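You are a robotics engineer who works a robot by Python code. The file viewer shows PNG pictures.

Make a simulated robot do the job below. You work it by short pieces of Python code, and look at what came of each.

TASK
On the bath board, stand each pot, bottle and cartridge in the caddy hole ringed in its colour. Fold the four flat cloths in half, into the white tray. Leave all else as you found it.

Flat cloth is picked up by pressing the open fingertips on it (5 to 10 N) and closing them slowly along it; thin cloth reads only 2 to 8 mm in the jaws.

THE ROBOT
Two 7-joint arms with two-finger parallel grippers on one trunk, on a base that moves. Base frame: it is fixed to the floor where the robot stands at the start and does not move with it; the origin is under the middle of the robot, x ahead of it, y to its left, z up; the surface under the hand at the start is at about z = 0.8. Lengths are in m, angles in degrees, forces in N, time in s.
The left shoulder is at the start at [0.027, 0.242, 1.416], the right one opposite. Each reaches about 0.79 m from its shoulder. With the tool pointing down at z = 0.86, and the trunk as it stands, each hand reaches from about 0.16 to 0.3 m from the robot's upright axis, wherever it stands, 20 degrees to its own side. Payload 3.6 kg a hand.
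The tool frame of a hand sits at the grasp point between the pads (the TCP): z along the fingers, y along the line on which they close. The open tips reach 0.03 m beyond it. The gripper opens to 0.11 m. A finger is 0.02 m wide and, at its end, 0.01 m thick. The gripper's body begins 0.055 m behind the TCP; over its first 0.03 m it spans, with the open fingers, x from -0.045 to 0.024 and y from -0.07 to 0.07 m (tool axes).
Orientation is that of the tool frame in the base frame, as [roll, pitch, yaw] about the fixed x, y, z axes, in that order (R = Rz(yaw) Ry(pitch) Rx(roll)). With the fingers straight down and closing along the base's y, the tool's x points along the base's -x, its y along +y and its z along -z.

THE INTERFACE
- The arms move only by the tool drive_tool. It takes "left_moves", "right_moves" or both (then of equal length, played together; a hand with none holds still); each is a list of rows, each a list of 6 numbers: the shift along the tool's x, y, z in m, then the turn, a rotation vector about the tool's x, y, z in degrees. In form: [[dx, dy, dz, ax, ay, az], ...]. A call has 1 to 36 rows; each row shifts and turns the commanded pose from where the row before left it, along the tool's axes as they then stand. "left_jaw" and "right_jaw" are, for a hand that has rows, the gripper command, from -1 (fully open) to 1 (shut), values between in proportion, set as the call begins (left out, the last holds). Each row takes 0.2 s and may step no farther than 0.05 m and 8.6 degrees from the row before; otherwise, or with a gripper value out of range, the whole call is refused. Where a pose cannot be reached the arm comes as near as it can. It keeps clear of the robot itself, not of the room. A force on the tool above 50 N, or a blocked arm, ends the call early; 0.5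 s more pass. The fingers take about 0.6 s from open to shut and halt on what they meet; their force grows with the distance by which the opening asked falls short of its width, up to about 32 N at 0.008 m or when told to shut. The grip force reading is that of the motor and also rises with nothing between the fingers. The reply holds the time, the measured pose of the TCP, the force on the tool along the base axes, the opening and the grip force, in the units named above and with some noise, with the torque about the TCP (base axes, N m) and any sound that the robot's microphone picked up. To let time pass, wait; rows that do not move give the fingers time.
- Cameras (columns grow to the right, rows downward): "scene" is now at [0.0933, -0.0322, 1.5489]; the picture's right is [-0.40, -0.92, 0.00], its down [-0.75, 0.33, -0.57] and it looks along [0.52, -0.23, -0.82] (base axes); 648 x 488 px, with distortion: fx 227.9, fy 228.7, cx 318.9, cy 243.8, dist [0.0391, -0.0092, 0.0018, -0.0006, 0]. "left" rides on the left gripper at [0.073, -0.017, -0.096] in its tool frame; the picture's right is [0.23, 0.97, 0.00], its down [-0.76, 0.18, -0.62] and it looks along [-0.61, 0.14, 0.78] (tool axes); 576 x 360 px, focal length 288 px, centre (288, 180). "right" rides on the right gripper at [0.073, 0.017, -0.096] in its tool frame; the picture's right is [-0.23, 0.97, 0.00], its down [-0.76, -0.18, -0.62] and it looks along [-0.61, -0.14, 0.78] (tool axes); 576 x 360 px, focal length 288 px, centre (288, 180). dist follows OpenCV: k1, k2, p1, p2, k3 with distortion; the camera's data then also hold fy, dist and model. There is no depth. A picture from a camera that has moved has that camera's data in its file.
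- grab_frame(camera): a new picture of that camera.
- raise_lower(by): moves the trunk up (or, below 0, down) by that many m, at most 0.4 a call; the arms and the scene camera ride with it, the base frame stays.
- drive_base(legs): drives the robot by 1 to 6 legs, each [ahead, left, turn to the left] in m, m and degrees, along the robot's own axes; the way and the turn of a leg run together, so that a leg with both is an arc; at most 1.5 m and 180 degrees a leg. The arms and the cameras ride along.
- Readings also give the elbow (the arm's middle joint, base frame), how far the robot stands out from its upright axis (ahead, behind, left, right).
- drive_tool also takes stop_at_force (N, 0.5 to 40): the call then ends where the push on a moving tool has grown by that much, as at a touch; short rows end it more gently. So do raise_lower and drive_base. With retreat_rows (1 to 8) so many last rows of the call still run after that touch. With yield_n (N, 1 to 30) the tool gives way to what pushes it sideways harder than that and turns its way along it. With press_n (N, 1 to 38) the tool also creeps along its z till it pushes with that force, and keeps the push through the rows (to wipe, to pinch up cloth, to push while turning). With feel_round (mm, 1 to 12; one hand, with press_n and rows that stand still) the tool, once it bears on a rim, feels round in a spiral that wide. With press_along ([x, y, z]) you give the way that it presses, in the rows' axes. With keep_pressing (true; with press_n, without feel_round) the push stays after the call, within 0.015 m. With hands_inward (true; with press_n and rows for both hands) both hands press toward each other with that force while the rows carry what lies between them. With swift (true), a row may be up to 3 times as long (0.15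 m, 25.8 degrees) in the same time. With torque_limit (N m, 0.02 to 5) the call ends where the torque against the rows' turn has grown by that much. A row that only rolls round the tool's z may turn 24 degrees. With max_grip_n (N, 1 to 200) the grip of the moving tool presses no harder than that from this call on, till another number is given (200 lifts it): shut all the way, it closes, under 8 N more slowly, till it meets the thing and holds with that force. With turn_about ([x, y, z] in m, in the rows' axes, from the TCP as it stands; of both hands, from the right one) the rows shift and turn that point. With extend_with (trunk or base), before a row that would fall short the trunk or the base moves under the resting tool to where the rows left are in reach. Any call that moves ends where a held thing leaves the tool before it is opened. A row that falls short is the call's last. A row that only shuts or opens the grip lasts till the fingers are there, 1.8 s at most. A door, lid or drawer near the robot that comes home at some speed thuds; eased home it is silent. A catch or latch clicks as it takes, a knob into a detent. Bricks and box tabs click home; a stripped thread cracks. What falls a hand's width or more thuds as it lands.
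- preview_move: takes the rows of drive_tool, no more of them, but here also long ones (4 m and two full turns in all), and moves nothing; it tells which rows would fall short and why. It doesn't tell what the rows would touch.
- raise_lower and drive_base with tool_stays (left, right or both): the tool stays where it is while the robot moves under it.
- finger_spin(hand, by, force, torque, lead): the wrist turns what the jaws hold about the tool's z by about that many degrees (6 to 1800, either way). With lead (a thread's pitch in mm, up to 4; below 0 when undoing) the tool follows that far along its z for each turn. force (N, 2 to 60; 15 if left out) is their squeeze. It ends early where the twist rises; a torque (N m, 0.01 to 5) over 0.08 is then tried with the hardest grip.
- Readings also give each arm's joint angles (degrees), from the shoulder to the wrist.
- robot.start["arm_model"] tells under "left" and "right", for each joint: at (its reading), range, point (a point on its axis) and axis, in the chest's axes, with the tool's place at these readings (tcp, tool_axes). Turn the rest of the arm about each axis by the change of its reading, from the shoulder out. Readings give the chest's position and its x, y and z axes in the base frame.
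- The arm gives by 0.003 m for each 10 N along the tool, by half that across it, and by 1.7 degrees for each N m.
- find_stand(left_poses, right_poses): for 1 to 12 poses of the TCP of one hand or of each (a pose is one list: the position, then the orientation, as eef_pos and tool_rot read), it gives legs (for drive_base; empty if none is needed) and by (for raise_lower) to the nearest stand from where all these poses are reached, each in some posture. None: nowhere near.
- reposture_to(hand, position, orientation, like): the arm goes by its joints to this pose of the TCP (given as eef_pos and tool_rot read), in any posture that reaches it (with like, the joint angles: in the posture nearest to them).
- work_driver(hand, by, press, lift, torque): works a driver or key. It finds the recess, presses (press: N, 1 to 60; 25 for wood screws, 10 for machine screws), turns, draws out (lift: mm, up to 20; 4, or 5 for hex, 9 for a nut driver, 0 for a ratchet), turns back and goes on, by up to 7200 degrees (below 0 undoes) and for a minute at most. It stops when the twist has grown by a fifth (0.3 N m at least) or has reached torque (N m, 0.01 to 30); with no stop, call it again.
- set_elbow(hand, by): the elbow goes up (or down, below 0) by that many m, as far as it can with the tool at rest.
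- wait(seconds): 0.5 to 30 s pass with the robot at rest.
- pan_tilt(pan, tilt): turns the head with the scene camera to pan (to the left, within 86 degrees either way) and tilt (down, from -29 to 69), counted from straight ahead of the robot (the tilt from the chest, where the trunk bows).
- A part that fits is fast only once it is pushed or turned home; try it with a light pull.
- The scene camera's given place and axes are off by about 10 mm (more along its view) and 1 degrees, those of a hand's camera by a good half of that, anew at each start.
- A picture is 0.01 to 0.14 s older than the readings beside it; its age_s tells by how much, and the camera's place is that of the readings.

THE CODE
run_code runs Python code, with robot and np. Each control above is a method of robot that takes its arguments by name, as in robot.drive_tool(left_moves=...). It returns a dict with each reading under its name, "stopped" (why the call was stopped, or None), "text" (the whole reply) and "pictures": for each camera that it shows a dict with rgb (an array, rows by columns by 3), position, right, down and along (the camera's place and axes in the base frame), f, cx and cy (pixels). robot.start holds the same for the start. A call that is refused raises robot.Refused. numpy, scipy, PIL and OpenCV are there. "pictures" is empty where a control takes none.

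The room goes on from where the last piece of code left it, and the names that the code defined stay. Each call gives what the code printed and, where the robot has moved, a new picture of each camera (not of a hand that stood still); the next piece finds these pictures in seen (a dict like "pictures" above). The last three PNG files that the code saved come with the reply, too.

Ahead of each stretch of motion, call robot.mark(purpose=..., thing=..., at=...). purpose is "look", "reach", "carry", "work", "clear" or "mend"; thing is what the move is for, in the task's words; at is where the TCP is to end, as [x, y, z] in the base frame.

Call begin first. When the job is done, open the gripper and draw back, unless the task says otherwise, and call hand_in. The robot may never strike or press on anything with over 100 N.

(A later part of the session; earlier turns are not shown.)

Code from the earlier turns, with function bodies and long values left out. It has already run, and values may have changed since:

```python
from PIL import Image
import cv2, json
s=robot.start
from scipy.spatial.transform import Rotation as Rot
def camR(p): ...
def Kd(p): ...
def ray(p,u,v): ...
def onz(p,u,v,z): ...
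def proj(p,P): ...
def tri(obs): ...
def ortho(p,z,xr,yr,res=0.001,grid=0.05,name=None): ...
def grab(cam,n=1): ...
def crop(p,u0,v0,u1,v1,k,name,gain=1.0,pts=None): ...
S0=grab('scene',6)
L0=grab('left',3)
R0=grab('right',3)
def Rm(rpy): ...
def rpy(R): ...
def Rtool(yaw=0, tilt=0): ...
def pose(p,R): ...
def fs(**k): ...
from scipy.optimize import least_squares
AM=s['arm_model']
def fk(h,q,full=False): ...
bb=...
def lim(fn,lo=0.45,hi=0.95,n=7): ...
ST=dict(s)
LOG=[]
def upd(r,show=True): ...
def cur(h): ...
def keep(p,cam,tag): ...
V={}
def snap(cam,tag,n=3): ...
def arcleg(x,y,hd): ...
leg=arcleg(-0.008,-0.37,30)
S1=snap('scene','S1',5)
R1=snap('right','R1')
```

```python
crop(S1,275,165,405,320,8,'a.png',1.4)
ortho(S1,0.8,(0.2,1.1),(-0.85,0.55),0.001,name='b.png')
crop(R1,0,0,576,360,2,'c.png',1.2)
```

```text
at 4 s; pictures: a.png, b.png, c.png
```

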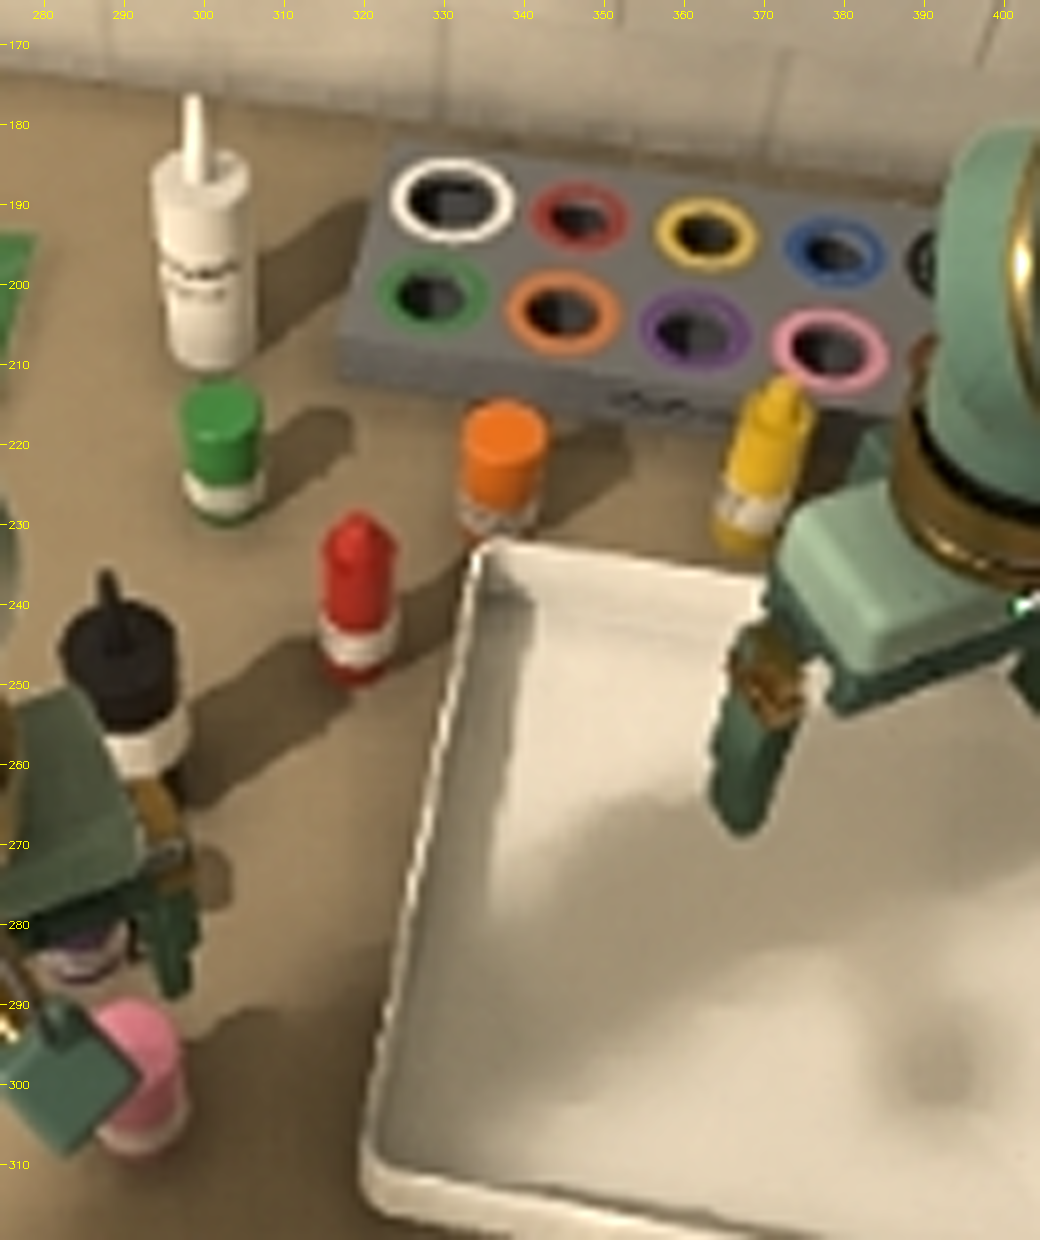

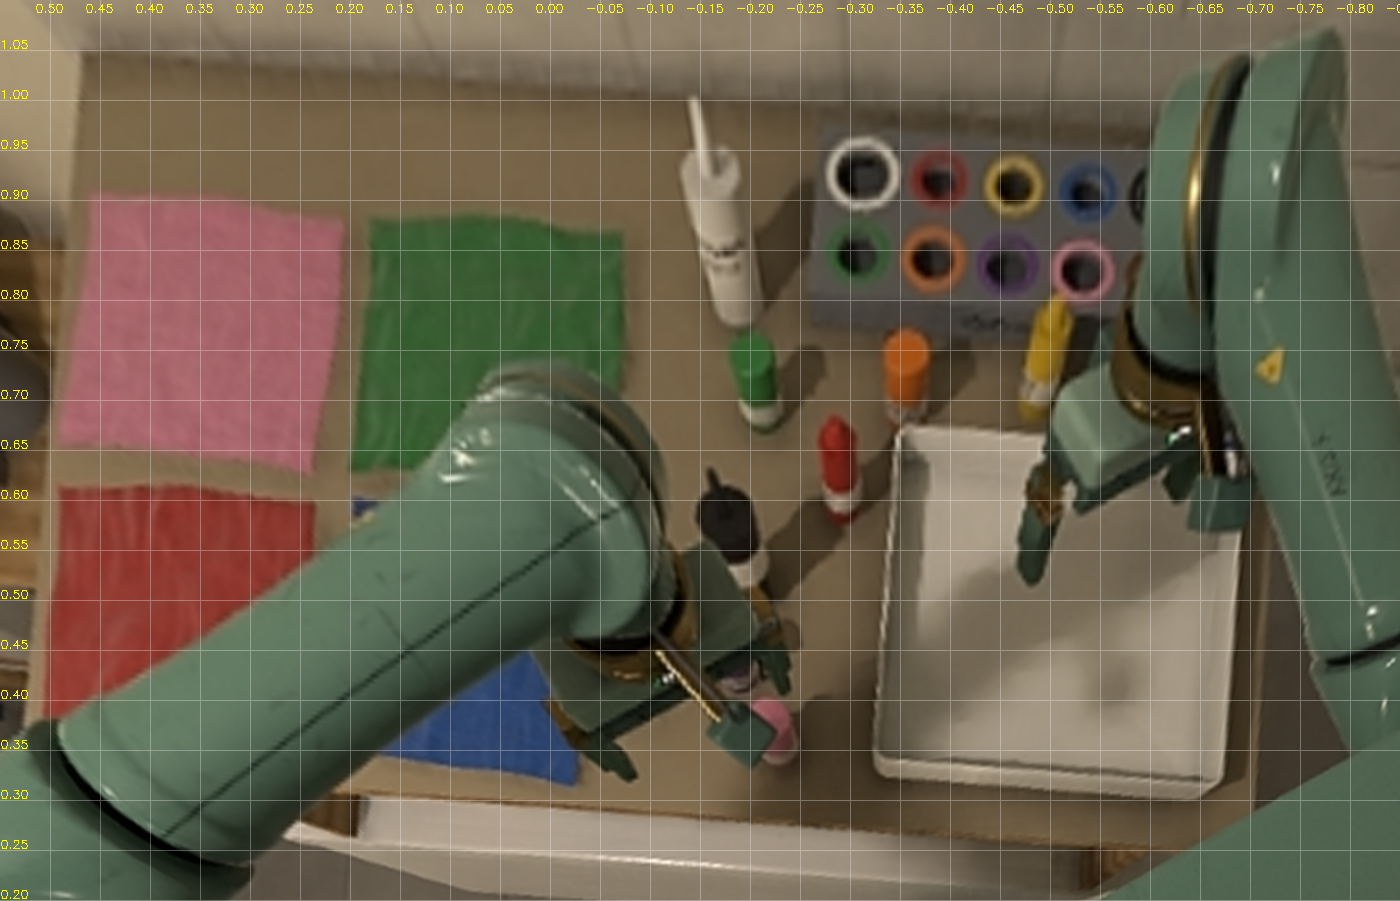

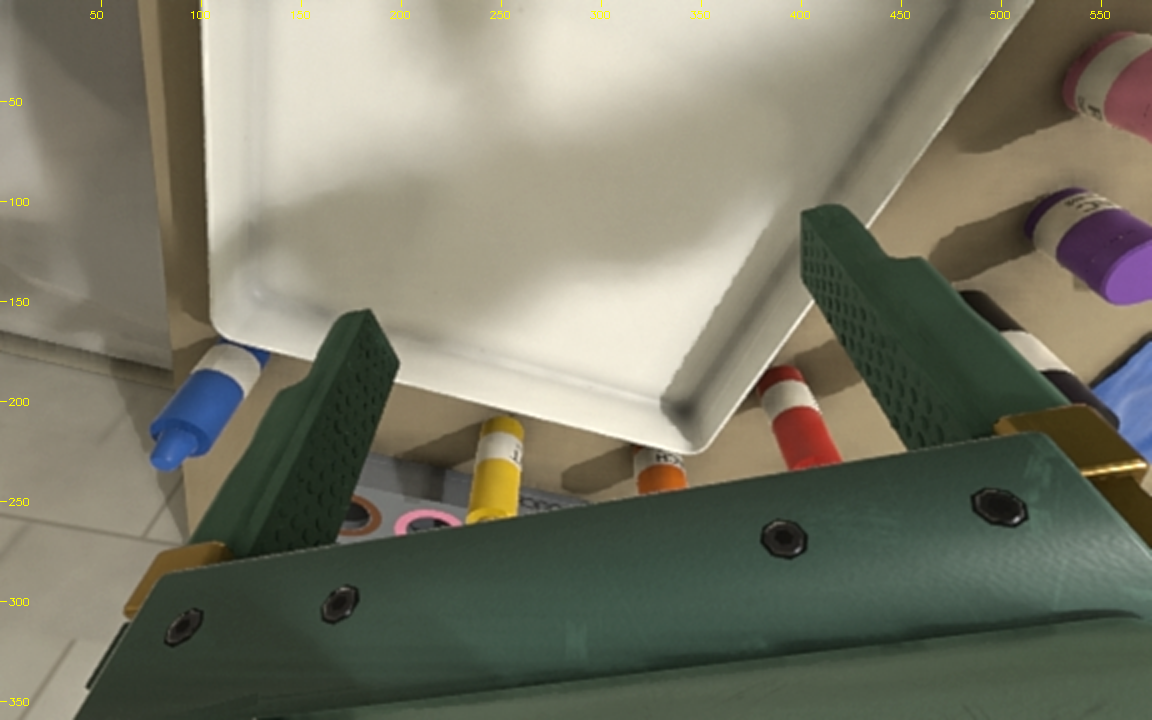

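```python
print(onz(R1,122,176,0.81), onz(R1,90,215,0.89), onz(R1,83,227,0.91))
def path_poses(way,v=0.22,w=35,blend=0.03,n=None,vend=0.3):
    # way: list of (p,R); returns smooth list of poses (without the first)
    P=[np.array(a[0],float) for a in way]; Rs=[Rot.from_matrix(a[1]) for a in way]
    L=[max(np.linalg.norm(P[i+1]-P[i]),np.degrees((Rs[i+1]*Rs[i].inv()).magnitude())*v/w,1e-6) for i in range(len(P)-1)]
    cum=np.r_[0,np.cumsum(L)]; T=cum[-1]
    def lin(s_):
        i=int(min(max(np.searchsorted(cum,s_,side='right')-1,0),len(L)-1)); f=(s_-cum[i])/L[i]
        return P[i]+f*(P[i+1]-P[i]), Rot.from_rotvec(f*(Rs[i+1]*Rs[i].inv()).as_rotvec())*Rs[i]
    def at(s_):
        for j in range(1,len(P)-1):
            bj=blend[j-1] if hasattr(blend,'__len__') else blend
            b=min(bj,L[j-1]*0.5,L[j]*0.5)
            if abs(s_-cum[j])<b:
                t=(s_-cum[j]+b)/(2*b); p0,r0=lin(cum[j]-b); p2,r2=lin(cum[j]+b)
                p=(1-t)**2*p0+2*t*(1-t)*P[j]+t*t*p2
                rv=(1-t)**2*(r0*Rs[j].inv()).as_rotvec()+t*t*(r2*Rs[j].inv()).as_rotvec()
                return p,Rot.from_rotvec(rv)*Rs[j]
        return lin(s_)
    def prof(n):
        k=np.arange(n); return np.minimum(1,np.minimum((k+1)/2.5,(n-k)/3.0))
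    if n is None:
        n=1
        while T*prof(n).max()/prof(n).sum()>v*0.2: n+=1
    ss=np.cumsum(prof(n))/prof(n).sum()*T
    return [(p,r.as_matrix()) for p,r in (at(x) for x in ss)]
def to_rows(p0,R0_,poses):
    rows=[]
    for p,R in poses:
        rows.append([float(x) for x in np.r_[R0_.T@(p-p0),np.degrees(Rot.from_matrix(R0_.T@R).as_rotvec())]]); p0,R0_=p,R
    return rows
def plan(left=None,right=None,v=0.2,w=35,blend=0.03,n=None):
    W={h:[cur(h)]+list(x) for h,x in(('left',left),('right',right)) if x}
    if n is None: n=max(len(path_poses(x,v,w,blend)) for x in W.values())
    return {h+'_moves':to_rows(*x[0],path_poses(x,v,w,blend,n)) for h,x in W.items()}
def brief(r,hs=('right',)):
    print('t',r['clock'],'stopped:',r['stopped'])
    for h in hs:
        print(h,r[h+'_eef_pos'],r[h+'_tool_rot'],'F',r[h+'_contact_force'],'T',r[h+'_wrist_torque'],'open',r[h+'_opening'],r[h+'_finger_force'],'elb',r[h+'_elbow'],'q',r[h+'_joint angles'])
    known=('clock','left_','right_','trunk travel','robot x','stands out','chest ','head pan')
    for l in r['text'].split('\n'):
        if not l.startswith(known): print('  >',l)
def go(left=None,right=None,v=0.2,w=35,blend=0.03,n=None,hold=0,check=True,**kw):
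    a=plan(left,right,v,w,blend,n)
    for k in a: a[k]=a[k]+[[0.]*6]*hold
    if check:
        pv=robot.preview_move(**a)['text']
        if 'fall short' in pv and 'would fall short' in pv: print('PREVIEW',pv); raise Exception('short')
    r=upd(robot.drive_tool(**a,**kw),False); brief(r,[k.split('_')[0] for k in a]); return r
def jaw(wd): return float(np.clip(1-2*wd/0.11,-1,1))
a=plan(left=[([0.30,0.10,1.0],Rtool(45,10))],right=[([0.575,-0.64,1.03],Rtool(-10,28))])
print(len(a['left_moves']),robot.preview_move(**a)['text'])
```

```text
[ 0.6706 -0.6579  0.81  ] [ 0.6638 -0.6572  0.89  ] [ 0.6604 -0.6537  0.91  ]
10 every row is in reach
at 4 s; pictures: scene
```

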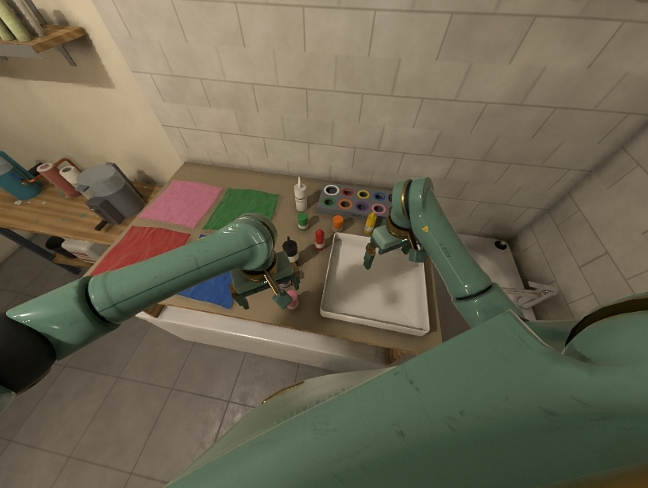

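```python
def chest(): return np.array(ST['chest position']),np.array(ST['chest axes']).T
def ik(h,p,R,q0,ch=None,elbz=None,wq=0.0005):
    c,C=ch or chest(); lim_=np.array(AM[h]['range']); q0=np.clip(q0,lim_[:,0]+.01,lim_[:,1]-.01)
    def f(q):
        P,Rt,pts,_=fk(h,q,True)
        e=[(C@P+c-p)*100,Rot.from_matrix(C@Rt@R.T).as_rotvec()*20,(q-q0)*wq]
        if elbz is not None: e.append([((C@pts[3]+c)[2]-elbz)*3])
        return np.concatenate(e)
    o=least_squares(f,q0,bounds=(lim_[:,0],lim_[:,1]),x_scale=30)
    P,Rt,pts,_=fk(h,o.x,True)
    return o.x,round(float(np.linalg.norm(o.fun[:6]))*10,1),C@pts[3]+c
def fakechest(x,y,hd,fw,z,pitch):
    C=Rot.from_euler('z',hd,degrees=True).as_matrix()@Rot.from_euler('y',pitch,degrees=True).as_matrix()
    return np.array([x+fw*np.cos(np.radians(hd)),y+fw*np.sin(np.radians(hd)),z]),C
ch=fakechest(-0.009,-0.3685,30,0.115,1.11,10)
tg=[([0.575,-0.64,1.03],-10,28),([0.665,-0.657,0.9],-10,28),([0.87,-0.53,0.9],-4,28),([0.886,-0.31,0.93],5,35),([0.886,-0.31,0.98],5,35),([0.59,-0.29,0.9],10,30),([0.795,-0.18,0.93],15,35),([0.355,-0.233,0.87],30,10),([0.41,-0.095,0.87],30,10),([0.79,-0.59,0.87],0,10)]
for ez in (0.98,1.08,1.18):
    q=np.array(ST['right_joint angles'])
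    print('elbow',ez)
    for p,y,t in tg:
        q,e,el=ik('right',np.array(p),Rtool(y,t),q,ch,ez); print(p,y,t,q.round(0),e,el.round(2))
```

```text
elbow 0.98
[0.575, -0.64, 1.03] -10 28 [ -7.  59.  58. 134. 164. 164. 150.] 20.2 [ 0.35 -0.77  0.97]
[0.665, -0.657, 0.9] -10 28 [  8.  43.  38. 114. 164. 135. 153.] 0.1 [ 0.35 -0.7   0.89]
[0.87, -0.53, 0.9] -4 28 [ 63.  36.  -0.  57. 164. 104. 160.] 0.0 [ 0.51 -0.56  0.98]
[0.886, -0.31, 0.93] 5 35 [ 78.  10.   3.  41. 146.  90. 168.] 0.1 [ 0.51 -0.41  1.02]
[0.886, -0.31, 0.98] 5 35 [ 83.  10.   3.  41. 143.  96. 164.] 0.2 [ 0.52 -0.41  1.04]
[0.59, -0.29, 0.9] 10 30 [ 47.  31. -33. 123. 137. 157. 172.] 0.1 [ 0.46 -0.54  0.9 ]
[0.795, -0.18, 0.93] 15 35 [ 71.   5. -16.  58. 151. 103. 172.] 0.0 [ 0.48 -0.38  0.98]
[0.355, -0.233, 0.87] 30 10 [ 38.  20. -50. 138. 141. 164. 172.] 52.0 [ 0.41 -0.51  0.85]
[0.41, -0.095, 0.87] 30 10 [ 58.  -1. -55. 100. 141. 164. 172.] 10.3 [ 0.43 -0.36  0.91]
[0.79, -0.59, 0.87] 0 10 [ 52.  45.   2.  65. 164. 131. 141.] 0.0 [ 0.48 -0.62  0.96]
elbow 1.08
[0.575, -0.64, 1.03] -10 28 [ -7.  59.  58. 134. 164. 164. 150.] 20.2 [ 0.35 -0.77  0.97]
[0.665, -0.657, 0.9] -10 28 [  8.  44.  38. 114. 164. 135. 153.] 0.2 [ 0.35 -0.7   0.89]
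[0.87, -0.53, 0.9] -4 28 [ 63.  36.  -0.  57. 164. 104. 160.] 0.1 [ 0.51 -0.56  0.98]
[0.886, -0.31, 0.93] 5 35 [ 78.  14.  -8.  41. 156.  90. 172.] 0.1 [ 0.52 -0.43  1.02]
[0.886, -0.31, 0.98] 5 35 [ 84.  17. -17.  41. 161.  96. 172.] 0.1 [ 0.53 -0.44  1.05]
[0.59, -0.29, 0.9] 10 30 [ 47.  31. -33. 123. 137. 157. 172.] 0.3 [ 0.46 -0.54  0.9 ]
[0.795, -0.18, 0.93] 15 35 [ 77. -23.  42.  58. 107.  87. 150.] 0.1 [ 0.42 -0.28  1.01]
[0.355, -0.233, 0.87] 30 10 [ -0. -23. -36. 139.  66. 164. 110.] 41.9 [ 0.14 -0.4   0.83]
[0.41, -0.095, 0.87] 30 10 [ 32. -23. -32. 103.  91. 164. 134.] 31.4 [ 0.27 -0.33  0.86]
[0.79, -0.59, 0.87] 0 10 [ 95.   7.  92.  65.  72.  95. 108.] 0.0 [ 0.53 -0.42  1.08]
elbow 1.18
[0.575, -0.64, 1.03] -10 28 [ -7.  59.  58. 134. 164. 164. 150.] 20.2 [ 0.35 -0.77  0.97]
[0.665, -0.657, 0.9] -10 28 [  8.  44.  38. 114. 164. 135. 153.] 0.3 [ 0.35 -0.7   0.89]
[0.87, -0.53, 0.9] -4 28 [ 63.  36.  -1.  57. 164. 104. 160.] 0.3 [ 0.51 -0.56  0.98]
[0.886, -0.31, 0.93] 5 35 [ 78.  14.  -8.  41. 156.  90. 172.] 0.4 [ 0.52 -0.43  1.02]
[0.886, -0.31, 0.98] 5 35 [ 84.  17. -17.  41. 161.  96. 172.] 0.3 [ 0.53 -0.44  1.05]
[0.59, -0.29, 0.9] 10 30 [ 48.  31. -34. 123. 137. 158. 172.] 0.5 [ 0.46 -0.54  0.9 ]
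[0.795, -0.18, 0.93] 15 35 [ 77. -23.  42.  58. 107.  87. 150.] 0.3 [ 0.42 -0.28  1.01]
[0.355, -0.233, 0.87] 30 10 [ -0. -23. -36. 139.  66. 164. 110.] 41.9 [ 0.14 -0.4   0.83]
[0.41, -0.095, 0.87] 30 10 [ 33. -23. -32. 103.  91. 164. 134.] 31.4 [ 0.27 -0.33  0.86]
[0.79, -0.59, 0.87] 0 10 [117.  15. 127.  65.  44.  64. 124.] 0.0 [ 0.53 -0.46  1.18]
at 4 s; pictures: none, as the robot has not moved
```

```python
def rotv(a,th):
    a=np.asarray(a,float); K=np.array([[0,-a[2],a[1]],[a[2],0,-a[0]],[-a[1],a[0],0]])
    return np.eye(3)+np.sin(th)*K+(1-np.cos(th))*K@K
Z0={h:fk(h,[0]*7,True) for h in('left','right')}
def wrap(x): return (np.asarray(x)+180)%360-180
def sub1(a,u,v):
    u=u-a*(a@u); v=v-a*(a@v); return np.arctan2(a@np.cross(u,v),u@v)
def sub2(a1,a2,u,v):
    # rot(a1,t1) rot(a2,t2) u = v
    d=a1@a2; al=(d*(a2@u)-a1@v)/(d*d-1); be=(d*(a1@v)-a2@u)/(d*d-1); cr=np.cross(a1,a2)
    g2=(u@u-al*al-be*be-2*al*be*d)/(cr@cr)
    if g2<0: return []
    return [(sub1(a1,z,v),sub1(a2,u,z)) for z in (al*a1+be*a2+sg*np.sqrt(g2)*cr for sg in(1,-1))]
def three(ax,R):
    out=[]
    for t1,t2 in sub2(ax[0],ax[1],ax[2],R@ax[2]):
        R3=(rotv(ax[0],t1)@rotv(ax[1],t2)).T@R; u=np.cross(ax[2],[0.6,0.8,0]); out.append(np.degrees([t1,t2,sub1(ax[2],u,R3@u)]))
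    return out
def allik(h,p,R,ch=None,sw=range(-60,181,10),lims=True):
    # swivel 0: elbow down, 90: elbow outward, 180: up
    c,C=ch or chest(); P0,Rt0,pts,ax=Z0[h]; S=pts[1];E=pts[3];W=pts[5]
    Rc=C.T@R; Wc=C.T@(np.array(p)-c)-Rc[:,2]*0.19; d=np.linalg.norm(Wc-S)
    qs=np.linspace(11.3,144,200); ds=np.array([np.linalg.norm(E+rotv(ax[3],np.radians(x))@(W-E)-S) for x in qs[::10]]+[np.linalg.norm(E+rotv(ax[3],np.radians(144))@(W-E)-S)])
    if d>ds[0] or d<ds[-1]: return d,[]
    a_=np.linalg.norm(E-S);b_=np.linalg.norm(W-E); q4=180-np.degrees(np.arccos((a_*a_+b_*b_-d*d)/(2*a_*b_)))+11.15
    R4=rotv(ax[3],np.radians(q4)); W1=E+R4@(W-E)
    def fr(n,e):
        n=n/np.linalg.norm(n); e=e-n*(n@e); e/=np.linalg.norm(e); return np.stack([n,e,np.cross(n,e)],1)
    F0=fr(W1-S,E-S); n=(Wc-S)/d; dn=C.T@np.array([0,0,-1.]); out=[]; L=np.array(AM[h]['range'])
    for a in sw:
        F1=fr(n,rotv(n,np.radians(a)*(1 if h=='left' else -1))@dn); Rs=F1@F0.T
        el=C@(S+Rs@(E-S))+c
        for q123 in three(ax[:3],Rs):
            for q567 in three(ax[4:],(Rs@R4).T@Rc@Rt0.T):
                q=np.r_[q123,q4,q567]; m=np.minimum(q-L[:,0],L[:,1]-q).min()
                if m>0 or not lims: out.append((a,q,m,el))
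    return d,out
for p,y,t in tg:
    d,o=allik('right',p,Rtool(y,t),ch,sw=(30,60,90,120))
    print(p,y,t,round(d,3))
    for a,q,m,el in o: print('    ',a,q.round(0),round(m),el.round(2))
```

```text
[0.575, -0.64, 1.03] -10 28 0.297
     60 [ -35.   67.   78.  132.  126. -139.  105.] 12 [ 0.32 -0.8   1.04]
     60 [ 145.  113. -102.  132.  126. -139.  105.] 12 [ 0.32 -0.8   1.04]
     90 [ 82. 118. -58. 132. 113. -97.  88.] 12 [ 0.27 -0.82  1.16]
     90 [  82.  118.  -58.  132. -126.   97. -151.] 12 [ 0.27 -0.82  1.16]
     120 [ 47. 135. -44. 132. 110. -62.  76.] 12 [ 0.25 -0.77  1.28]
     120 [  47.  135.  -44.  132. -104.   62. -137.] 12 [ 0.25 -0.77  1.28]
[0.665, -0.657, 0.9] -10 28 0.375
     30 [  11.   41.   39.  114.   84. -139.   73.] 25 [ 0.36 -0.69  0.88]
     30 [ 11.  41.  39. 114. 158. 139. 147.] 6 [ 0.36 -0.69  0.88]
     60 [ -13.   60.   40.  114.   86. -111.   76.] 30 [ 0.34 -0.77  0.97]
     60 [ 167.  120. -140.  114.   86. -111.   76.] 3 [ 0.34 -0.77  0.97]
     90 [ 113.  105. -108.  114.   86.  -82.   78.] 30 [ 0.34 -0.8   1.09]
     90 [ 113.  105. -108.  114. -141.   82. -149.] 23 [ 0.34 -0.8   1.09]
     120 [ 33. 112. -48. 114.  85. -53.  81.] 30 [ 0.36 -0.78  1.2 ]
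     120 [  33.  112.  -48.  114. -123.   53. -127.] 30 [ 0.36 -0.78  1.2 ]
[0.87, -0.53, 0.9] -4 28 0.554
     30 [  63.   40.   -8.   57.   56. -102.   49.] 55 [ 0.51 -0.58  0.98]
     60 [ 71.  53. -41.  57.  75. -91.  56.] 55 [ 0.51 -0.62  1.03]
     90 [ 93.  59. -86.  57.  92. -75.  58.] 55 [ 0.51 -0.64  1.09]
     90 [  93.   59.  -86.   57. -129.   75. -164.] 8 [ 0.51 -0.64  1.09]
     120 [ 117.   54. -132.   57.  112.  -57.   54.] 15 [ 0.52 -0.62  1.15]
     120 [ 117.   54. -132.   57.  -98.   57. -156.] 15 [ 0.52 -0.62  1.15]
     120 [-63. 126.  48.  57. 112. -57.  54.] 3 [ 0.52 -0.62  1.15]
     120 [ -63.  126.   48.   57.  -98.   57. -156.] 3 [ 0.52 -0.62  1.15]
[0.886, -0.31, 0.93] 5 35 0.582
     30 [ 80.  20. -25.  41.  43. -89.  51.] 39 [ 0.52 -0.45  1.03]
     60 [ 87.  28. -56.  41.  65. -82.  59.] 39 [ 0.54 -0.48  1.06]
     60 [  87.   28.  -56.   41. -162.   82. -168.] 2 [ 0.54 -0.48  1.06]
     90 [ 98.  31. -90.  41.  86. -71.  62.] 39 [ 0.54 -0.49  1.1 ]
     90 [  98.   31.  -90.   41. -133.   71. -158.] 14 [ 0.54 -0.49  1.1 ]
     120 [ 109.   28. -123.   41.  109.  -58.   60.] 24 [ 0.54 -0.47  1.14]
     120 [ 109.   28. -123.   41. -102.   58. -151.] 21 [ 0.54 -0.47  1.14]
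[0.886, -0.31, 0.98] 5 35 0.582
     30 [ 85.  20. -26.  41.  46. -95.  53.] 39 [ 0.53 -0.45  1.05]
     60 [ 92.  28. -57.  41.  69. -88.  59.] 39 [ 0.54 -0.47  1.08]
     60 [  92.   28.  -57.   41. -162.   88. -172.] 0 [ 0.54 -0.47  1.08]
     90 [103.  31. -91.  41.  91. -76.  61.] 39 [ 0.54 -0.48  1.12]
     90 [ 103.   31.  -91.   41. -132.   76. -161.] 11 [ 0.54 -0.48  1.12]
     120 [ 114.   28. -124.   41.  114.  -63.   59.] 23 [ 0.53 -0.48  1.16]
     120 [ 114.   28. -124.   41. -100.   63. -155.] 17 [ 0.53 -0.48  1.16]
[0.59, -0.29, 0.9] 10 30 0.34
     60 [  59.   42.  -50.  123.   91. -138.  127.] 21 [ 0.5  -0.58  0.96]
     90 [  94.   51.  -91.  123.   88. -107.  128.] 21 [ 0.53 -0.59  1.08]
     90 [  94.   51.  -91.  123. -161.  107. -121.] 3 [ 0.53 -0.59  1.08]
     120 [ 128.   41. -132.  123.   85.  -77.  130.] 15 [ 0.52 -0.56  1.21]
     120 [ 128.   41. -132.  123. -139.   77.  -94.] 15 [ 0.52 -0.56  1.21]
     120 [-52. 139.  48. 123.  85. -77. 130.] 8 [ 0.52 -0.56  1.21]
     120 [ -52.  139.   48.  123. -139.   77.  -94.] 8 [ 0.52 -0.56  1.21]
[0.795, -0.18, 0.93] 15 35 0.552
     30 [  73.   11.  -29.   58.   46. -101.   63.] 34 [ 0.5  -0.4   0.99]
     60 [ 83.  21. -58.  58.  66. -93.  73.] 44 [ 0.53 -0.44  1.04]
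     90 [ 98.  25. -90.  58.  83. -78.  77.] 48 [ 0.54 -0.45  1.1 ]
     90 [  98.   25.  -90.   58. -141.   78. -147.] 23 [ 0.54 -0.45  1.1 ]
     120 [ 112.   21. -122.   58.  100.  -60.   77.] 25 [ 0.53 -0.44  1.16]
     120 [ 112.   21. -122.   58. -112.   60. -136.] 25 [ 0.53 -0.44  1.16]
[0.355, -0.233, 0.87] 30 10 0.283
     60 [  66.   21.  -72.  135.  128. -158.  169.] 3 [ 0.49 -0.46  0.95]
     90 [  95.   24.  -97.  135.  107. -110.  148.] 9 [ 0.53 -0.45  1.08]
     90 [  95.   24.  -97.  135. -145.  110. -104.] 9 [ 0.53 -0.45  1.08]
     120 [ 122.   15. -120.  135.   99.  -74.  140.] 9 [ 0.51 -0.42  1.21]
     120 [ 122.   15. -120.  135. -122.   74.  -81.] 9 [ 0.51 -0.42  1.21]
[0.41, -0.095, 0.87] 30 10 0.43
     60 [  73.    6.  -71.  100.  107. -138.  135.] 26 [ 0.48 -0.37  0.98]
     90 [  95.    9.  -94.  100.  108. -104.  125.] 32 [ 0.51 -0.37  1.08]
     90 [  95.    9.  -94.  100. -138.  104. -120.] 26 [ 0.51 -0.37  1.08]
     120 [ 117.    3. -117.  100.  113.  -74.  116.] 26 [ 0.49 -0.35  1.18]
     120 [ 117.    3. -117.  100. -108.   74. -106.] 26 [ 0.49 -0.35  1.18]
[0.79, -0.59, 0.87] 0 10 0.537
     30 [  52.   45.    2.   65.   79. -131.   56.] 33 [ 0.48 -0.62  0.96]
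     30 [ 52.  45.   2.  65. 164. 131. 141.] 0 [ 0.48 -0.62  0.96]
     60 [  57.   60.  -28.   65.   95. -113.   58.] 51 [ 0.48 -0.67  1.01]
     60 [  57.   60.  -28.   65. -159.  113.  164.] 5 [ 0.48 -0.67  1.01]
     90 [ 87.  69. -81.  65. 110. -91.  53.] 54 [ 0.49 -0.69  1.08]
     120 [ 124.   64. -140.   65.  128.  -71.   44.] 7 [ 0.49 -0.67  1.15]
     120 [-56. 116.  40.  65. 128. -71.  44.] 10 [ 0.49 -0.67  1.15]
at 4 s; pictures: none, as the robot has not moved
```

```python
pg=np.array([0.585,-0.645,1.0]); Rg=Rtool(-8,30)
d,o=allik('right',pg,Rg,sw=(40,55,70,85,100))
print(d)
for a,q,m,el in o: print('    ',a,q.round(0),round(m),el.round(2))
d,o2=allik('right',[0.666,-0.657,0.89],Rg,sw=(40,55,70,85,100)); print(d)
for a,q,m,el in o2: print('    ',a,q.round(0),round(m),el.round(2))
qa=np.array(ST['right_joint angles']); qb=[q for a,q,m,el in o if a==70 and q[5]<0][0]
c,C=chest()
for f in np.linspace(0,1,11):
    P,Rt,pts,_=fk('right',qa+f*(qb-qa),True); print(round(f,1),(C@P+c).round(3),(C@Rt)[:,2].round(2),(C@pts[3]+c).round(2))
```

```text
0.43818553877404376
     40 [ -7.  31.  17.  98.  42. -84.  53.] 46 [ 0.21 -0.71  1.15]
     55 [-10.  41.   9.  98.  45. -79.  63.] 46 [ 0.23 -0.75  1.18]
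     70 [-11.  52.  -1.  98.  48. -73.  73.] 46 [ 0.25 -0.78  1.22]
     85 [ -9.  63. -13.  98.  49. -66.  83.] 46 [ 0.28 -0.8   1.27]
     100 [  3.  73. -35.  98.  48. -59.  93.] 46 [ 0.31 -0.8   1.31]
     100 [   3.   73.  -35.   98. -163.   59. -119.] 1 [ 0.31 -0.8   1.31]
0.5699609304586728
     40 [ 16.  32.   3.  49.  34. -50.  34.] 47 [ 0.31 -0.66  1.17]
     55 [ 17.  38. -11.  49.  40. -47.  42.] 47 [ 0.32 -0.68  1.18]
     70 [ 20.  44. -27.  49.  45. -43.  50.] 47 [ 0.33 -0.69  1.2 ]
     70 [  20.   44.  -27.   49. -157.   43. -153.] 7 [ 0.33 -0.69  1.2 ]
     85 [ 25.  49. -44.  49.  50. -38.  57.] 47 [ 0.34 -0.7   1.22]
     85 [  25.   49.  -44.   49. -149.   38. -142.] 15 [ 0.34 -0.7   1.22]
     100 [ 32.  52. -64.  49.  55. -33.  65.] 47 [ 0.36 -0.7   1.24]
     100 [  32.   52.  -64.   49. -142.   33. -132.] 22 [ 0.36 -0.7   1.24]
0.0 [ 0.451 -0.49   1.024] [-0.01  0.   -1.  ] [ 0.23 -0.65  1.13]
0.1 [ 0.527 -0.558  1.037] [ 0.37 -0.29 -0.88] [ 0.23 -0.67  1.13]
0.2 [ 0.59  -0.604  1.089] [ 0.68 -0.46 -0.57] [ 0.23 -0.68  1.14]
0.3 [ 0.632 -0.612  1.156] [ 0.88 -0.44 -0.18] [ 0.23 -0.7   1.15]
0.4 [ 0.652 -0.584  1.212] [ 0.96 -0.22  0.15] [ 0.24 -0.71  1.16]
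0.5 [ 0.652 -0.533  1.234] [0.95 0.13 0.3 ] [ 0.24 -0.73  1.17]
0.6 [ 0.639 -0.483  1.213] [0.86 0.47 0.21] [ 0.24 -0.74  1.18]
0.7 [ 0.621 -0.46   1.155] [ 0.74  0.66 -0.07] [ 0.24 -0.75  1.19]
0.8 [ 0.604 -0.481  1.082] [ 0.63  0.63 -0.44] [ 0.25 -0.76  1.2 ]
0.9 [ 0.592 -0.548  1.022] [ 0.55  0.36 -0.75] [ 0.25 -0.77  1.21]
1.0 [ 0.585 -0.645  1.   ] [ 0.5  -0.07 -0.87] [ 0.25 -0.78  1.22]
at 4 s; pictures: none, as the robot has not moved
```

```python
robot.mark(purpose='reach',thing='blue cartridge',at=[float(x) for x in pg])
try:
    r=upd(robot.reposture_to(hand='right',position=[float(x) for x in pg],orientation=[float(x) for x in rpy(Rg)],like=[float(x) for x in qb]),False); brief(r)
    R2=snap('right','R2'); S2=snap('scene','S2',5)
    crop(R2,0,0,576,360,2,'a.png',1.1)
except robot.Refused as e: print('refused',e)
```

```text
t 8.3 stopped: None
right [0.5853, -0.645, 0.9994] [179.9, 30.0, 171.9] F [0.4, 0.2, 0.2] T [-0.03, 0.01, -0.01] open 0.11 0.1 elb [0.251, -0.7833, 1.222] q [-11.2, 51.9, -0.6, 97.9, 47.5, -72.9, 72.5]
at 8 s; pictures: scene, right, a.png
```

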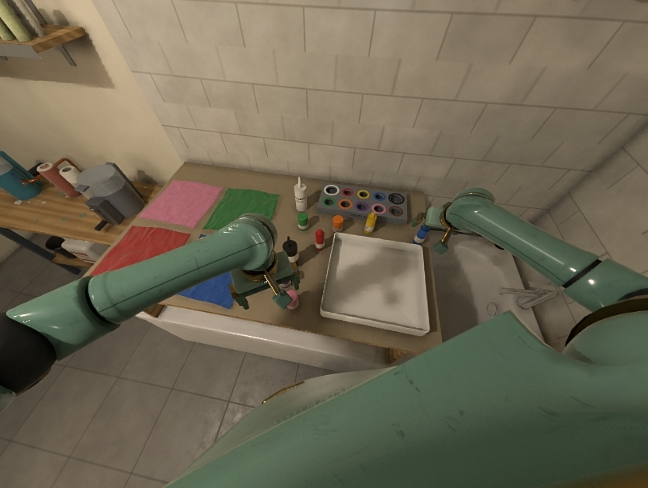

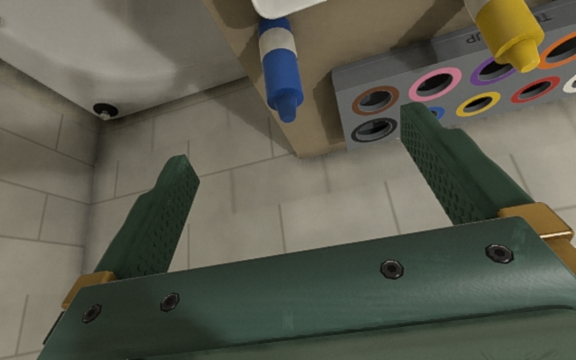

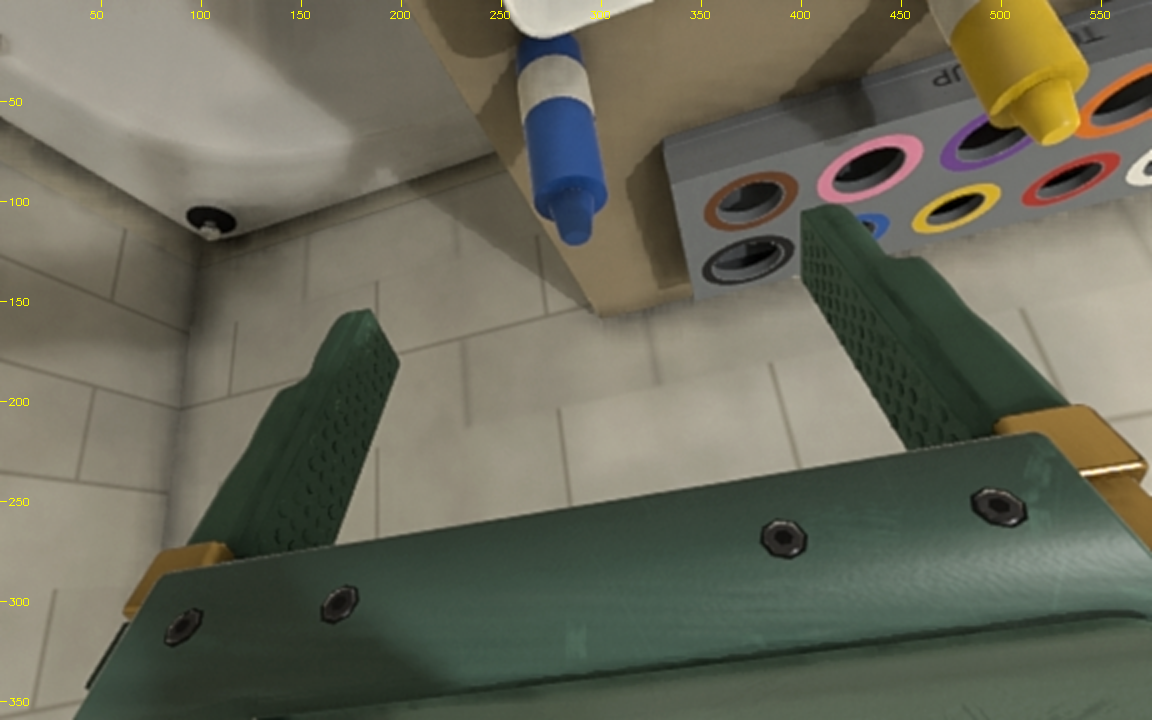

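```python
p,R=R2['tcp']
tips=np.array([[x,y,0.03] for y in(-.055,.055) for x in(-.01,.01)])
uv=proj(R2,p+tips@R.T); print(uv)
Rav=dict(R2); 
crop(R2,130,140,230,240,9,'a.png',2.0,uv); crop(R2,380,90,480,190,9,'b.png',2.0,uv)
crop(S2,310,175,445,255,9,'c.png',1.5)
for t in('R0','R1','R2'):
    p,R=V[t]['tcp']; print(R.T@(V[t]['position']-p), (R.T@camR(V[t])).T.ravel())
```

```text
[[196.76   176.6179]
 [180.1507 146.3894]
 [402.8864 136.6785]
 [403.4956  99.0491]]
[ 0.073   0.0163 -0.0946] [-0.2288  0.9735 -0.0002 -0.7606 -0.1789 -0.6242 -0.6076 -0.1426  0.7814]
[ 0.0733  0.0165 -0.0948] [-0.2293  0.9734 -0.0001 -0.7607 -0.1793 -0.6239 -0.6072 -0.1429  0.7816]
[ 0.0732  0.0163 -0.0947] [-0.229   0.9734  0.0013 -0.7605 -0.1781 -0.6245 -0.6077 -0.1439  0.781 ]
at 8 s; pictures: a.png, b.png, c.png
```

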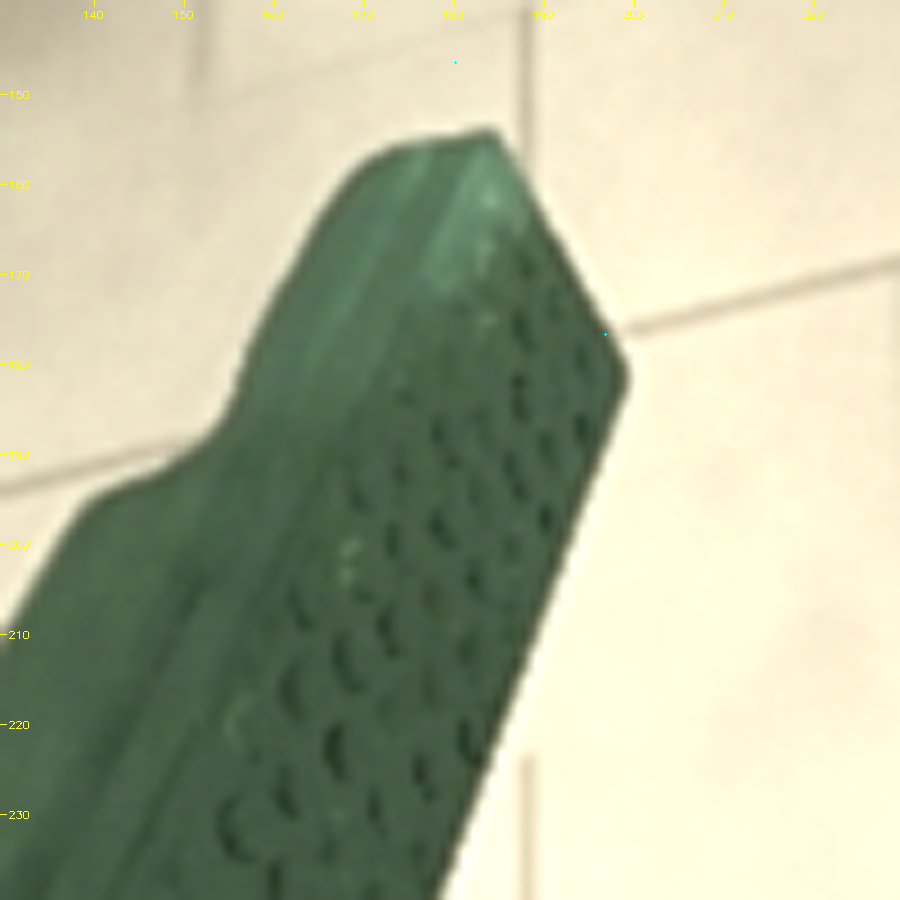

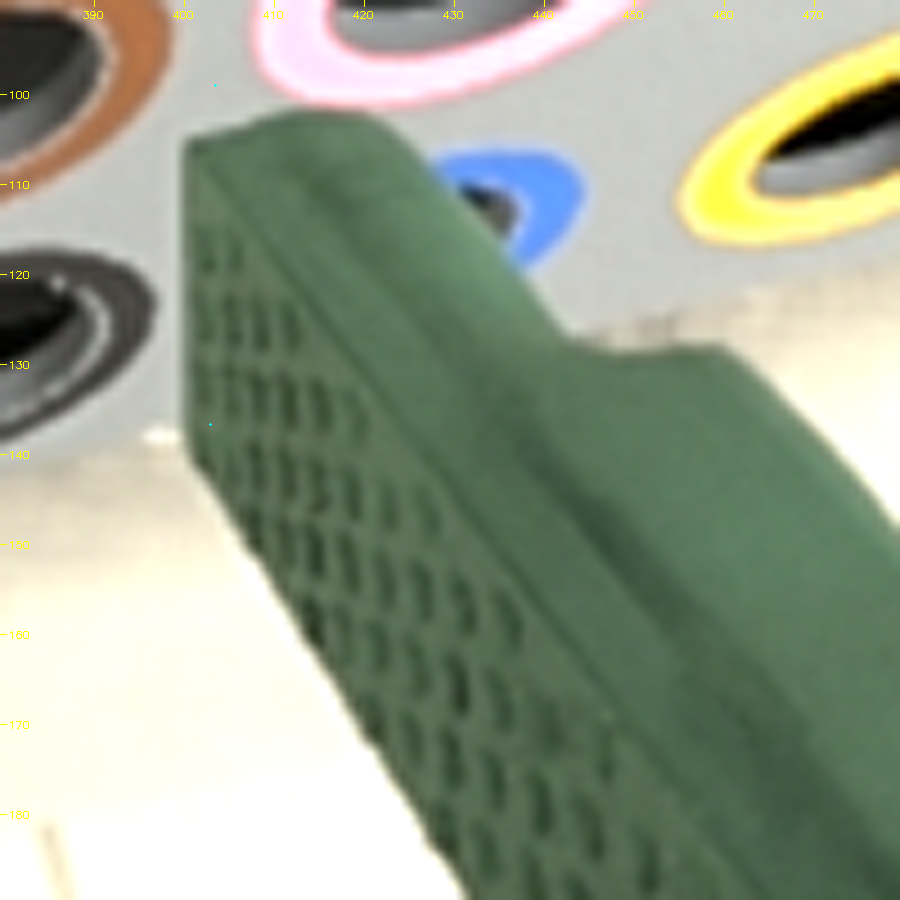

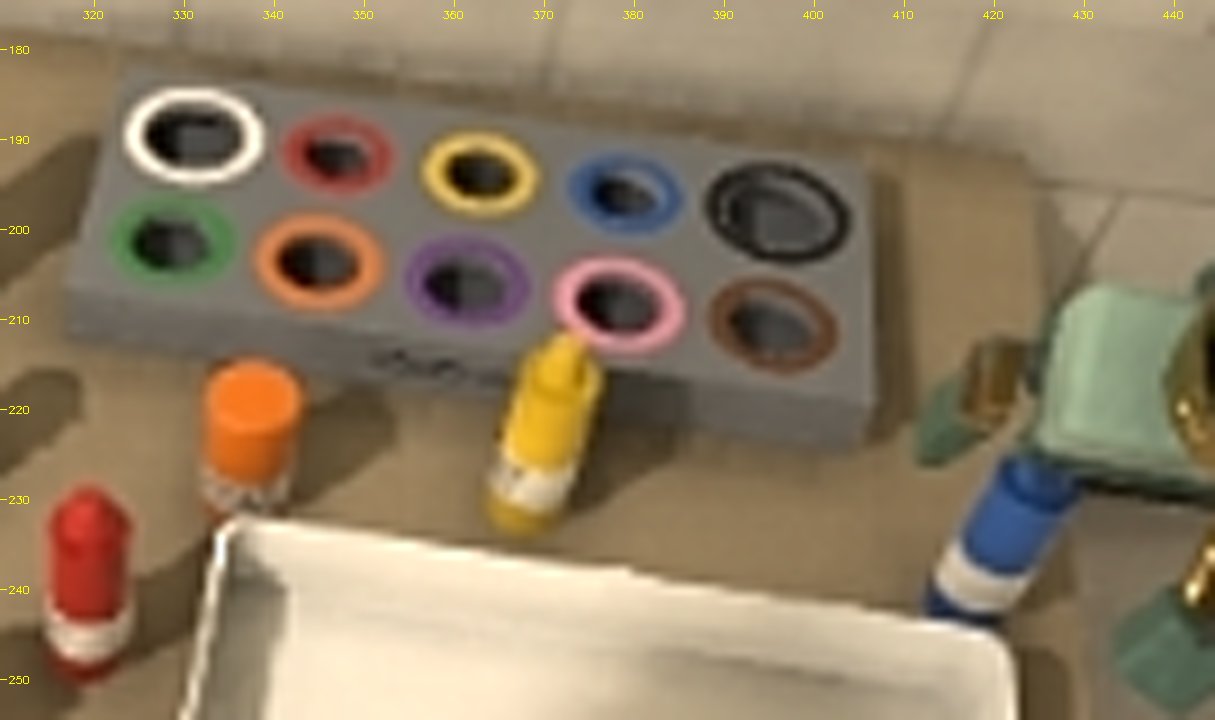

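```python
from scipy.ndimage import map_coordinates, gaussian_filter
from scipy.sparse import lil_matrix
PAR={};PRI={}
def addp(k,v,sd=None):
    if k not in PAR: PAR[k]=np.atleast_1d(np.array(v,float)).copy(); PRI[k]=(PAR[k].copy(),np.broadcast_to(np.array(sd if sd is not None else 1e3,float),PAR[k].shape).copy())
addp('cam_scene',[0]*6,[.006,.006,.012]+[.012]*3)
for h in('left','right'): addp('cam_'+h,[0]*6,[.004,.004,.007]+[.007]*3)
addp('zb',0.8,0.01); addp('zc',0.833,0.02)
COL=dict(white=(.95,.95,.92),red=(.75,.1,.1),yellow=(.9,.72,.1),blue=(.1,.25,.7),black=(.08,.08,.08),green=(.15,.55,.18),orange=(.95,.42,.08),purple=(.42,.17,.6),pink=(.95,.45,.62),brown=(.5,.25,.12))
KIND=dict(white='b',black='b',red='c',yellow='c',blue='c',green='p',orange='p',purple='p',pink='p',brown='p')
ringS2=dict(white=(331.1,189.5),red=(347.1,191.6),yellow=(362.9,193.7),blue=(379.2,196),black=(396.1,198.2),green=(328.8,201.2),orange=(345.1,203.6),purple=(361.6,205.8),pink=(378.4,208.2),brown=(395.6,210.6))
for k,uv in ringS2.items():
    P=onz(S2,*uv,0.833); addp('ring_'+k,[P[0],P[1],dict(b=.036,c=.0275,p=.030)[KIND[k]]],[.02,.02,.005])
it0=dict(white=(.795,-.184),black=(.505,-.2),red=(.592,-.291),yellow=(.692,-.478),blue=(.668,-.657),green=(.686,-.213),orange=(.68,-.35),purple=(.425,-.188),pink=(.355,-.233),brown=(.41,-.096))
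for k,xy in it0.items(): addp('it_'+k,list(xy)+dict(b=[.024,.12],c=[.0155,.09],p=[.019,.065])[KIND[k]],[.03,.03,.004,.02])
def vpar(t):
    sd=[.0012]*3+[.0015]*3 if V[t]['cam']=='scene' else [.002]*3+[.003]*3
    addp('v_'+t,[0]*6,sd)
def cv(t,P=None):
    P=P or PAR; v=V[t]; vpar(t); c=P['cam_'+v['cam']]; e=P.get('v_'+t,PAR['v_'+t]); R0_=camR(v)
    R=Rot.from_rotvec(e[3:]).as_matrix()@R0_@Rot.from_rotvec(c[3:]).as_matrix()
    o=dict(v); o['position']=v['position']+R0_@c[:3]+e[:3]; o['right'],o['down'],o['along']=R.T; return o
# point features
PT=[]  # (view, name, u, v, sd)
def pt(name,obs,z=None):
    X,_=tri([(cv(t),u,v) for t,u,v in obs]) if len(obs)>1 else (onz(cv(obs[0][0]),*obs[0][1:],z or 0.8),0)
    addp('pt_'+name,X)
    for t,u,v in obs: PT.append((t,name,u,v,0.6))
def geom(ob,P):
    if ob.startswith('ring_'): a=P[ob]; return a[0],a[1],a[2],P['zc'][0],0.
    if ob.startswith('hole_'): a=P['ring_'+ob[5:]]; return a[0],a[1],P[ob][0],P['zc'][0],0.
    a=P[ob]; return a[0],a[1],a[2],P['zb'][0],a[3]
def pts3(ob,th,fr,P):
    x,y,r,z0,h=geom(ob,P); return np.stack([x+r*np.cos(th),y+r*np.sin(th),z0+fr*h],1)
def contour(ob,c,step=2.0):
    x,y,r,z0,h=geom(ob,PAR); d=c['position'][:2]-[x,y]; a0=np.arctan2(d[1],d[0]); dl=np.arccos(min(1,r/np.linalg.norm(d)))
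    rp=r*c['f']/np.linalg.norm(c['position']-[x,y,z0+h]); n=int(np.clip(2*np.pi*rp/step,12,60))
    if h==0: th=np.linspace(0,2*np.pi,n,endpoint=False); fr=0*th; side=0*th>1
    else:
        t1=np.linspace(a0+dl,a0+2*np.pi-dl,n//2+2)[1:-1]; t2=np.linspace(a0-dl,a0+dl,n//2+2)[1:-1]; m=max(5,int(n*h/r/12)); f=np.linspace(.08,.92,m)
        if KIND[ob.split('_')[1]]!='p': t1=t1[np.abs(np.sin(t1-a0))>0.65]
        if c['position'][2]<z0+h: t1=t1[:0]
        th=np.r_[t1,t2,np.full(m,a0+dl),np.full(m,a0-dl)]; fr=np.r_[t1*0+1,t2*0,f,f]; side=np.r_[t1*0,t2*0,f*0+1,f*0+1]>0
    uv=proj(c,pts3(ob,th,fr,PAR)); T=np.where(side[:,None],proj(c,pts3(ob,th,fr+.01,PAR)),proj(c,pts3(ob,th+.01,fr,PAR)))-uv
    N=np.stack([T[:,1],-T[:,0]],1); N/=np.linalg.norm(N,axis=1)[:,None]+1e-12
    cen=proj(c,np.stack([0*th+x,0*th+y,z0+fr*h],1)); N*=np.sign(((uv-cen)*N).sum(1))[:,None]
    return th,fr,uv,N
def member(rgb,k,ring=False):
    # 0..1: is this colour k?
    g=rgb/np.array([1.0,0.95,0.86]); l=g.mean(-1); ch=(g-l[...,None]); sat=np.linalg.norm(ch,axis=-1)/(l+8)
    if k=='white': return (sat<.16)&(l>110)
    if k=='black': return l<(60 if ring else 50)
    c=np.array(COL[k]); c=c-c.mean(); cs=(ch@c)/np.linalg.norm(c)/(np.linalg.norm(ch,axis=-1)+1e-6)
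    return (cs>.93)&(sat>(.16 if ring else .33))
def edges(t,ob,w=3.0):
    c=cv(t); th,fr,uv,N=contour(ob,c); im=V[t].get('f32')
    if im is None: im=V[t]['f32']=gaussian_filter(V[t]['rgb'].astype(np.float32),(.5,.5,0))
    H,W,_=im.shape; ss=np.arange(-w-2,w+2.01,.25); Q=uv[:,None]+ss[None,:,None]*N[:,None]
    pr=np.stack([map_coordinates(im[...,i],[Q[...,1],Q[...,0]],order=1,mode='nearest') for i in range(3)],-1)
    g=np.linalg.norm(pr[:,4:]-pr[:,:-4],axis=-1); sg=ss[2:-2]; k=ob.split('_')[1]; mem=member(pr,k,not ob.startswith('it')); out=[]
    if ob.startswith('hole'): mem=mem[:,::-1]
    for i in range(len(th)):
        if not(2<uv[i,0]<W-3 and 2<uv[i,1]<H-3): continue
        best=None
        for j in range(4,len(sg)-4):
            if g[i,j]>=g[i,j-1] and g[i,j]>g[i,j+1] and g[i,j]>7 and abs(sg[j])<=w:
                jj=j+2 if not ob.startswith('hole') else len(ss)-1-(j+2)
                if not mem[i,jj-5] or mem[i,min(jj+6,len(ss)-1)]: continue
                sc=g[i,j]**.5*np.exp(-.5*(sg[j]/w)**2)
                if best is None or sc>best[0]:
                    a,b,c_=g[i,j-1:j+2]; best=(sc,sg[j]+.25*.5*(a-c_)/(a-2*b+c_-1e-9))
        if best: out.append((i,best[1]))
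    if len(out)<3: return None
    I=np.array([o[0] for o in out]); D=np.array([o[1] for o in out])
    return dict(t=t,ob=ob,th=th[I],fr=fr[I],q=uv[I]+D[:,None]*N[I],n=N[I],d=D)
ED={}
def detect(t,obs,w=3.0):
    for ob in obs:
        e=edges(t,ob,w)
        if e: ED[t,ob]=e
        else: ED.pop((t,ob),None)
TIPS={'right':[(199.5,181.3),(184.5,153.6),(400.2,139.5),(400.2,105)]}
addp('tip',[.0095,.055,.03],[.001,.0005,.001])
TV={'right':'R2','left':'L0'}
def tipres(h,P):
    v=V[TV[h]]; p,R=v['tcp']; Pz=dict(P); Pz['v_'+TV[h]]=np.zeros(6); a,b,c=P['tip']
    X=np.array([[x,y,c] for y in(-b,b) for x in(-a,a)]); return ((proj(cv(TV[h],Pz),p+X@R.T)-TIPS[h])/0.7).ravel()
def blocks():
    B=[]
    for (t,ob),e in ED.items():
        deps=['cam_'+V[t]['cam'],'v_'+t,ob,'zb' if ob.startswith('it') else 'zc']+(['ring_'+ob[5:]] if ob.startswith('hole') else [])
        sd=0.5*max(1,np.sqrt(len(e['th'])/8))
        B.append((deps,lambda P,t=t,ob=ob,e=e,sd=sd:((proj(cv(t,P),pts3(ob,e['th'],e['fr'],P))-e['q'])*e['n']).sum(1)/sd,0.6/sd))
    for t,nm,u,v,sd in PT:
        B.append((['cam_'+V[t]['cam'],'v_'+t,'pt_'+nm],lambda P,t=t,nm=nm,u=u,v=v,sd=sd:(proj(cv(t,P),P['pt_'+nm])[0]-[u,v])/sd,2.))
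    for h in TIPS: B.append((['cam_'+h,'tip'],lambda P,h=h:tipres(h,P),1e3))
    for k in PAR: B.append(([k],lambda P,k=k:(P[k]-PRI[k][0])/PRI[k][1],1e3))
    return B+EXTRA
EXTRA=[]
def solve(free=None,it=4):
    global COV
    for t in {k[0] for k in ED}|{p[0] for p in PT}|set(TV.values()): vpar(t)
    keys=[k for k in PAR if free is None or k in free]; off={};n=0
    for k in keys: off[k]=n;n+=len(PAR[k])
    B=[b for b in blocks() if any(d in off for d in b[0])]
    for _ in range(it):
        H=np.zeros((n,n));g=np.zeros(n);cost=0
        for deps,f,hub in B:
            r=f(PAR); wt=1/(1+(r/hub)**2); J=[];idx=[]
            for d in deps:
                if d not in off: continue
                for i in range(len(PAR[d])):
                    PAR[d][i]+=1e-6; J.append((f(PAR)-r)/1e-6); PAR[d][i]-=1e-6; idx.append(off[d]+i)
            J=np.array(J); H[np.ix_(idx,idx)]+=(J*wt)@J.T; g[idx]+=(J*wt)@r; cost+=(hub**2*np.log1p((r/hub)**2)).sum()
        dx=-np.linalg.solve(H,g)
        for k in keys: PAR[k]+=dx[off[k]:off[k]+len(PAR[k])]
    sd=np.sqrt(np.diag(np.linalg.inv(H))); COV={k:sd[off[k]:off[k]+len(PAR[k])] for k in keys}
    return cost
def show(t,box,k,name,obs=None,gain=1.3):
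    u0,v0,u1,v1=box; crop(V[t],u0,v0,u1,v1,k,name,gain); im=np.array(Image.open(name)); c=cv(t)
    for ob in (obs or [o for o in PAR if o.startswith(('it_','ring_','hole_'))]):
        for u,v in contour(ob,c,1.5)[2]:
            if abs(u)<2000 and abs(v)<2000: cv2.circle(im,(int((u-u0+.5)*k),int((v-v0+.5)*k)),1,(0,255,255),-1)
        if (t,ob) in ED:
            for u,v in ED[t,ob]['q']: cv2.circle(im,(int((u-u0+.5)*k),int((v-v0+.5)*k)),1,(255,0,255),-1)
    Image.fromarray(im).save(name)
RINGS=['ring_'+k for k in COL]; ITS=['it_'+k for k in COL]
show('R2',(0,0,576,200),2,'a.png'); show('L1',(0,0,576,250),2,'b.png'); show('R1',(0,0,576,290),2,'c.png')
```

```text
at 8 s; pictures: a.png, b.png, c.png
```

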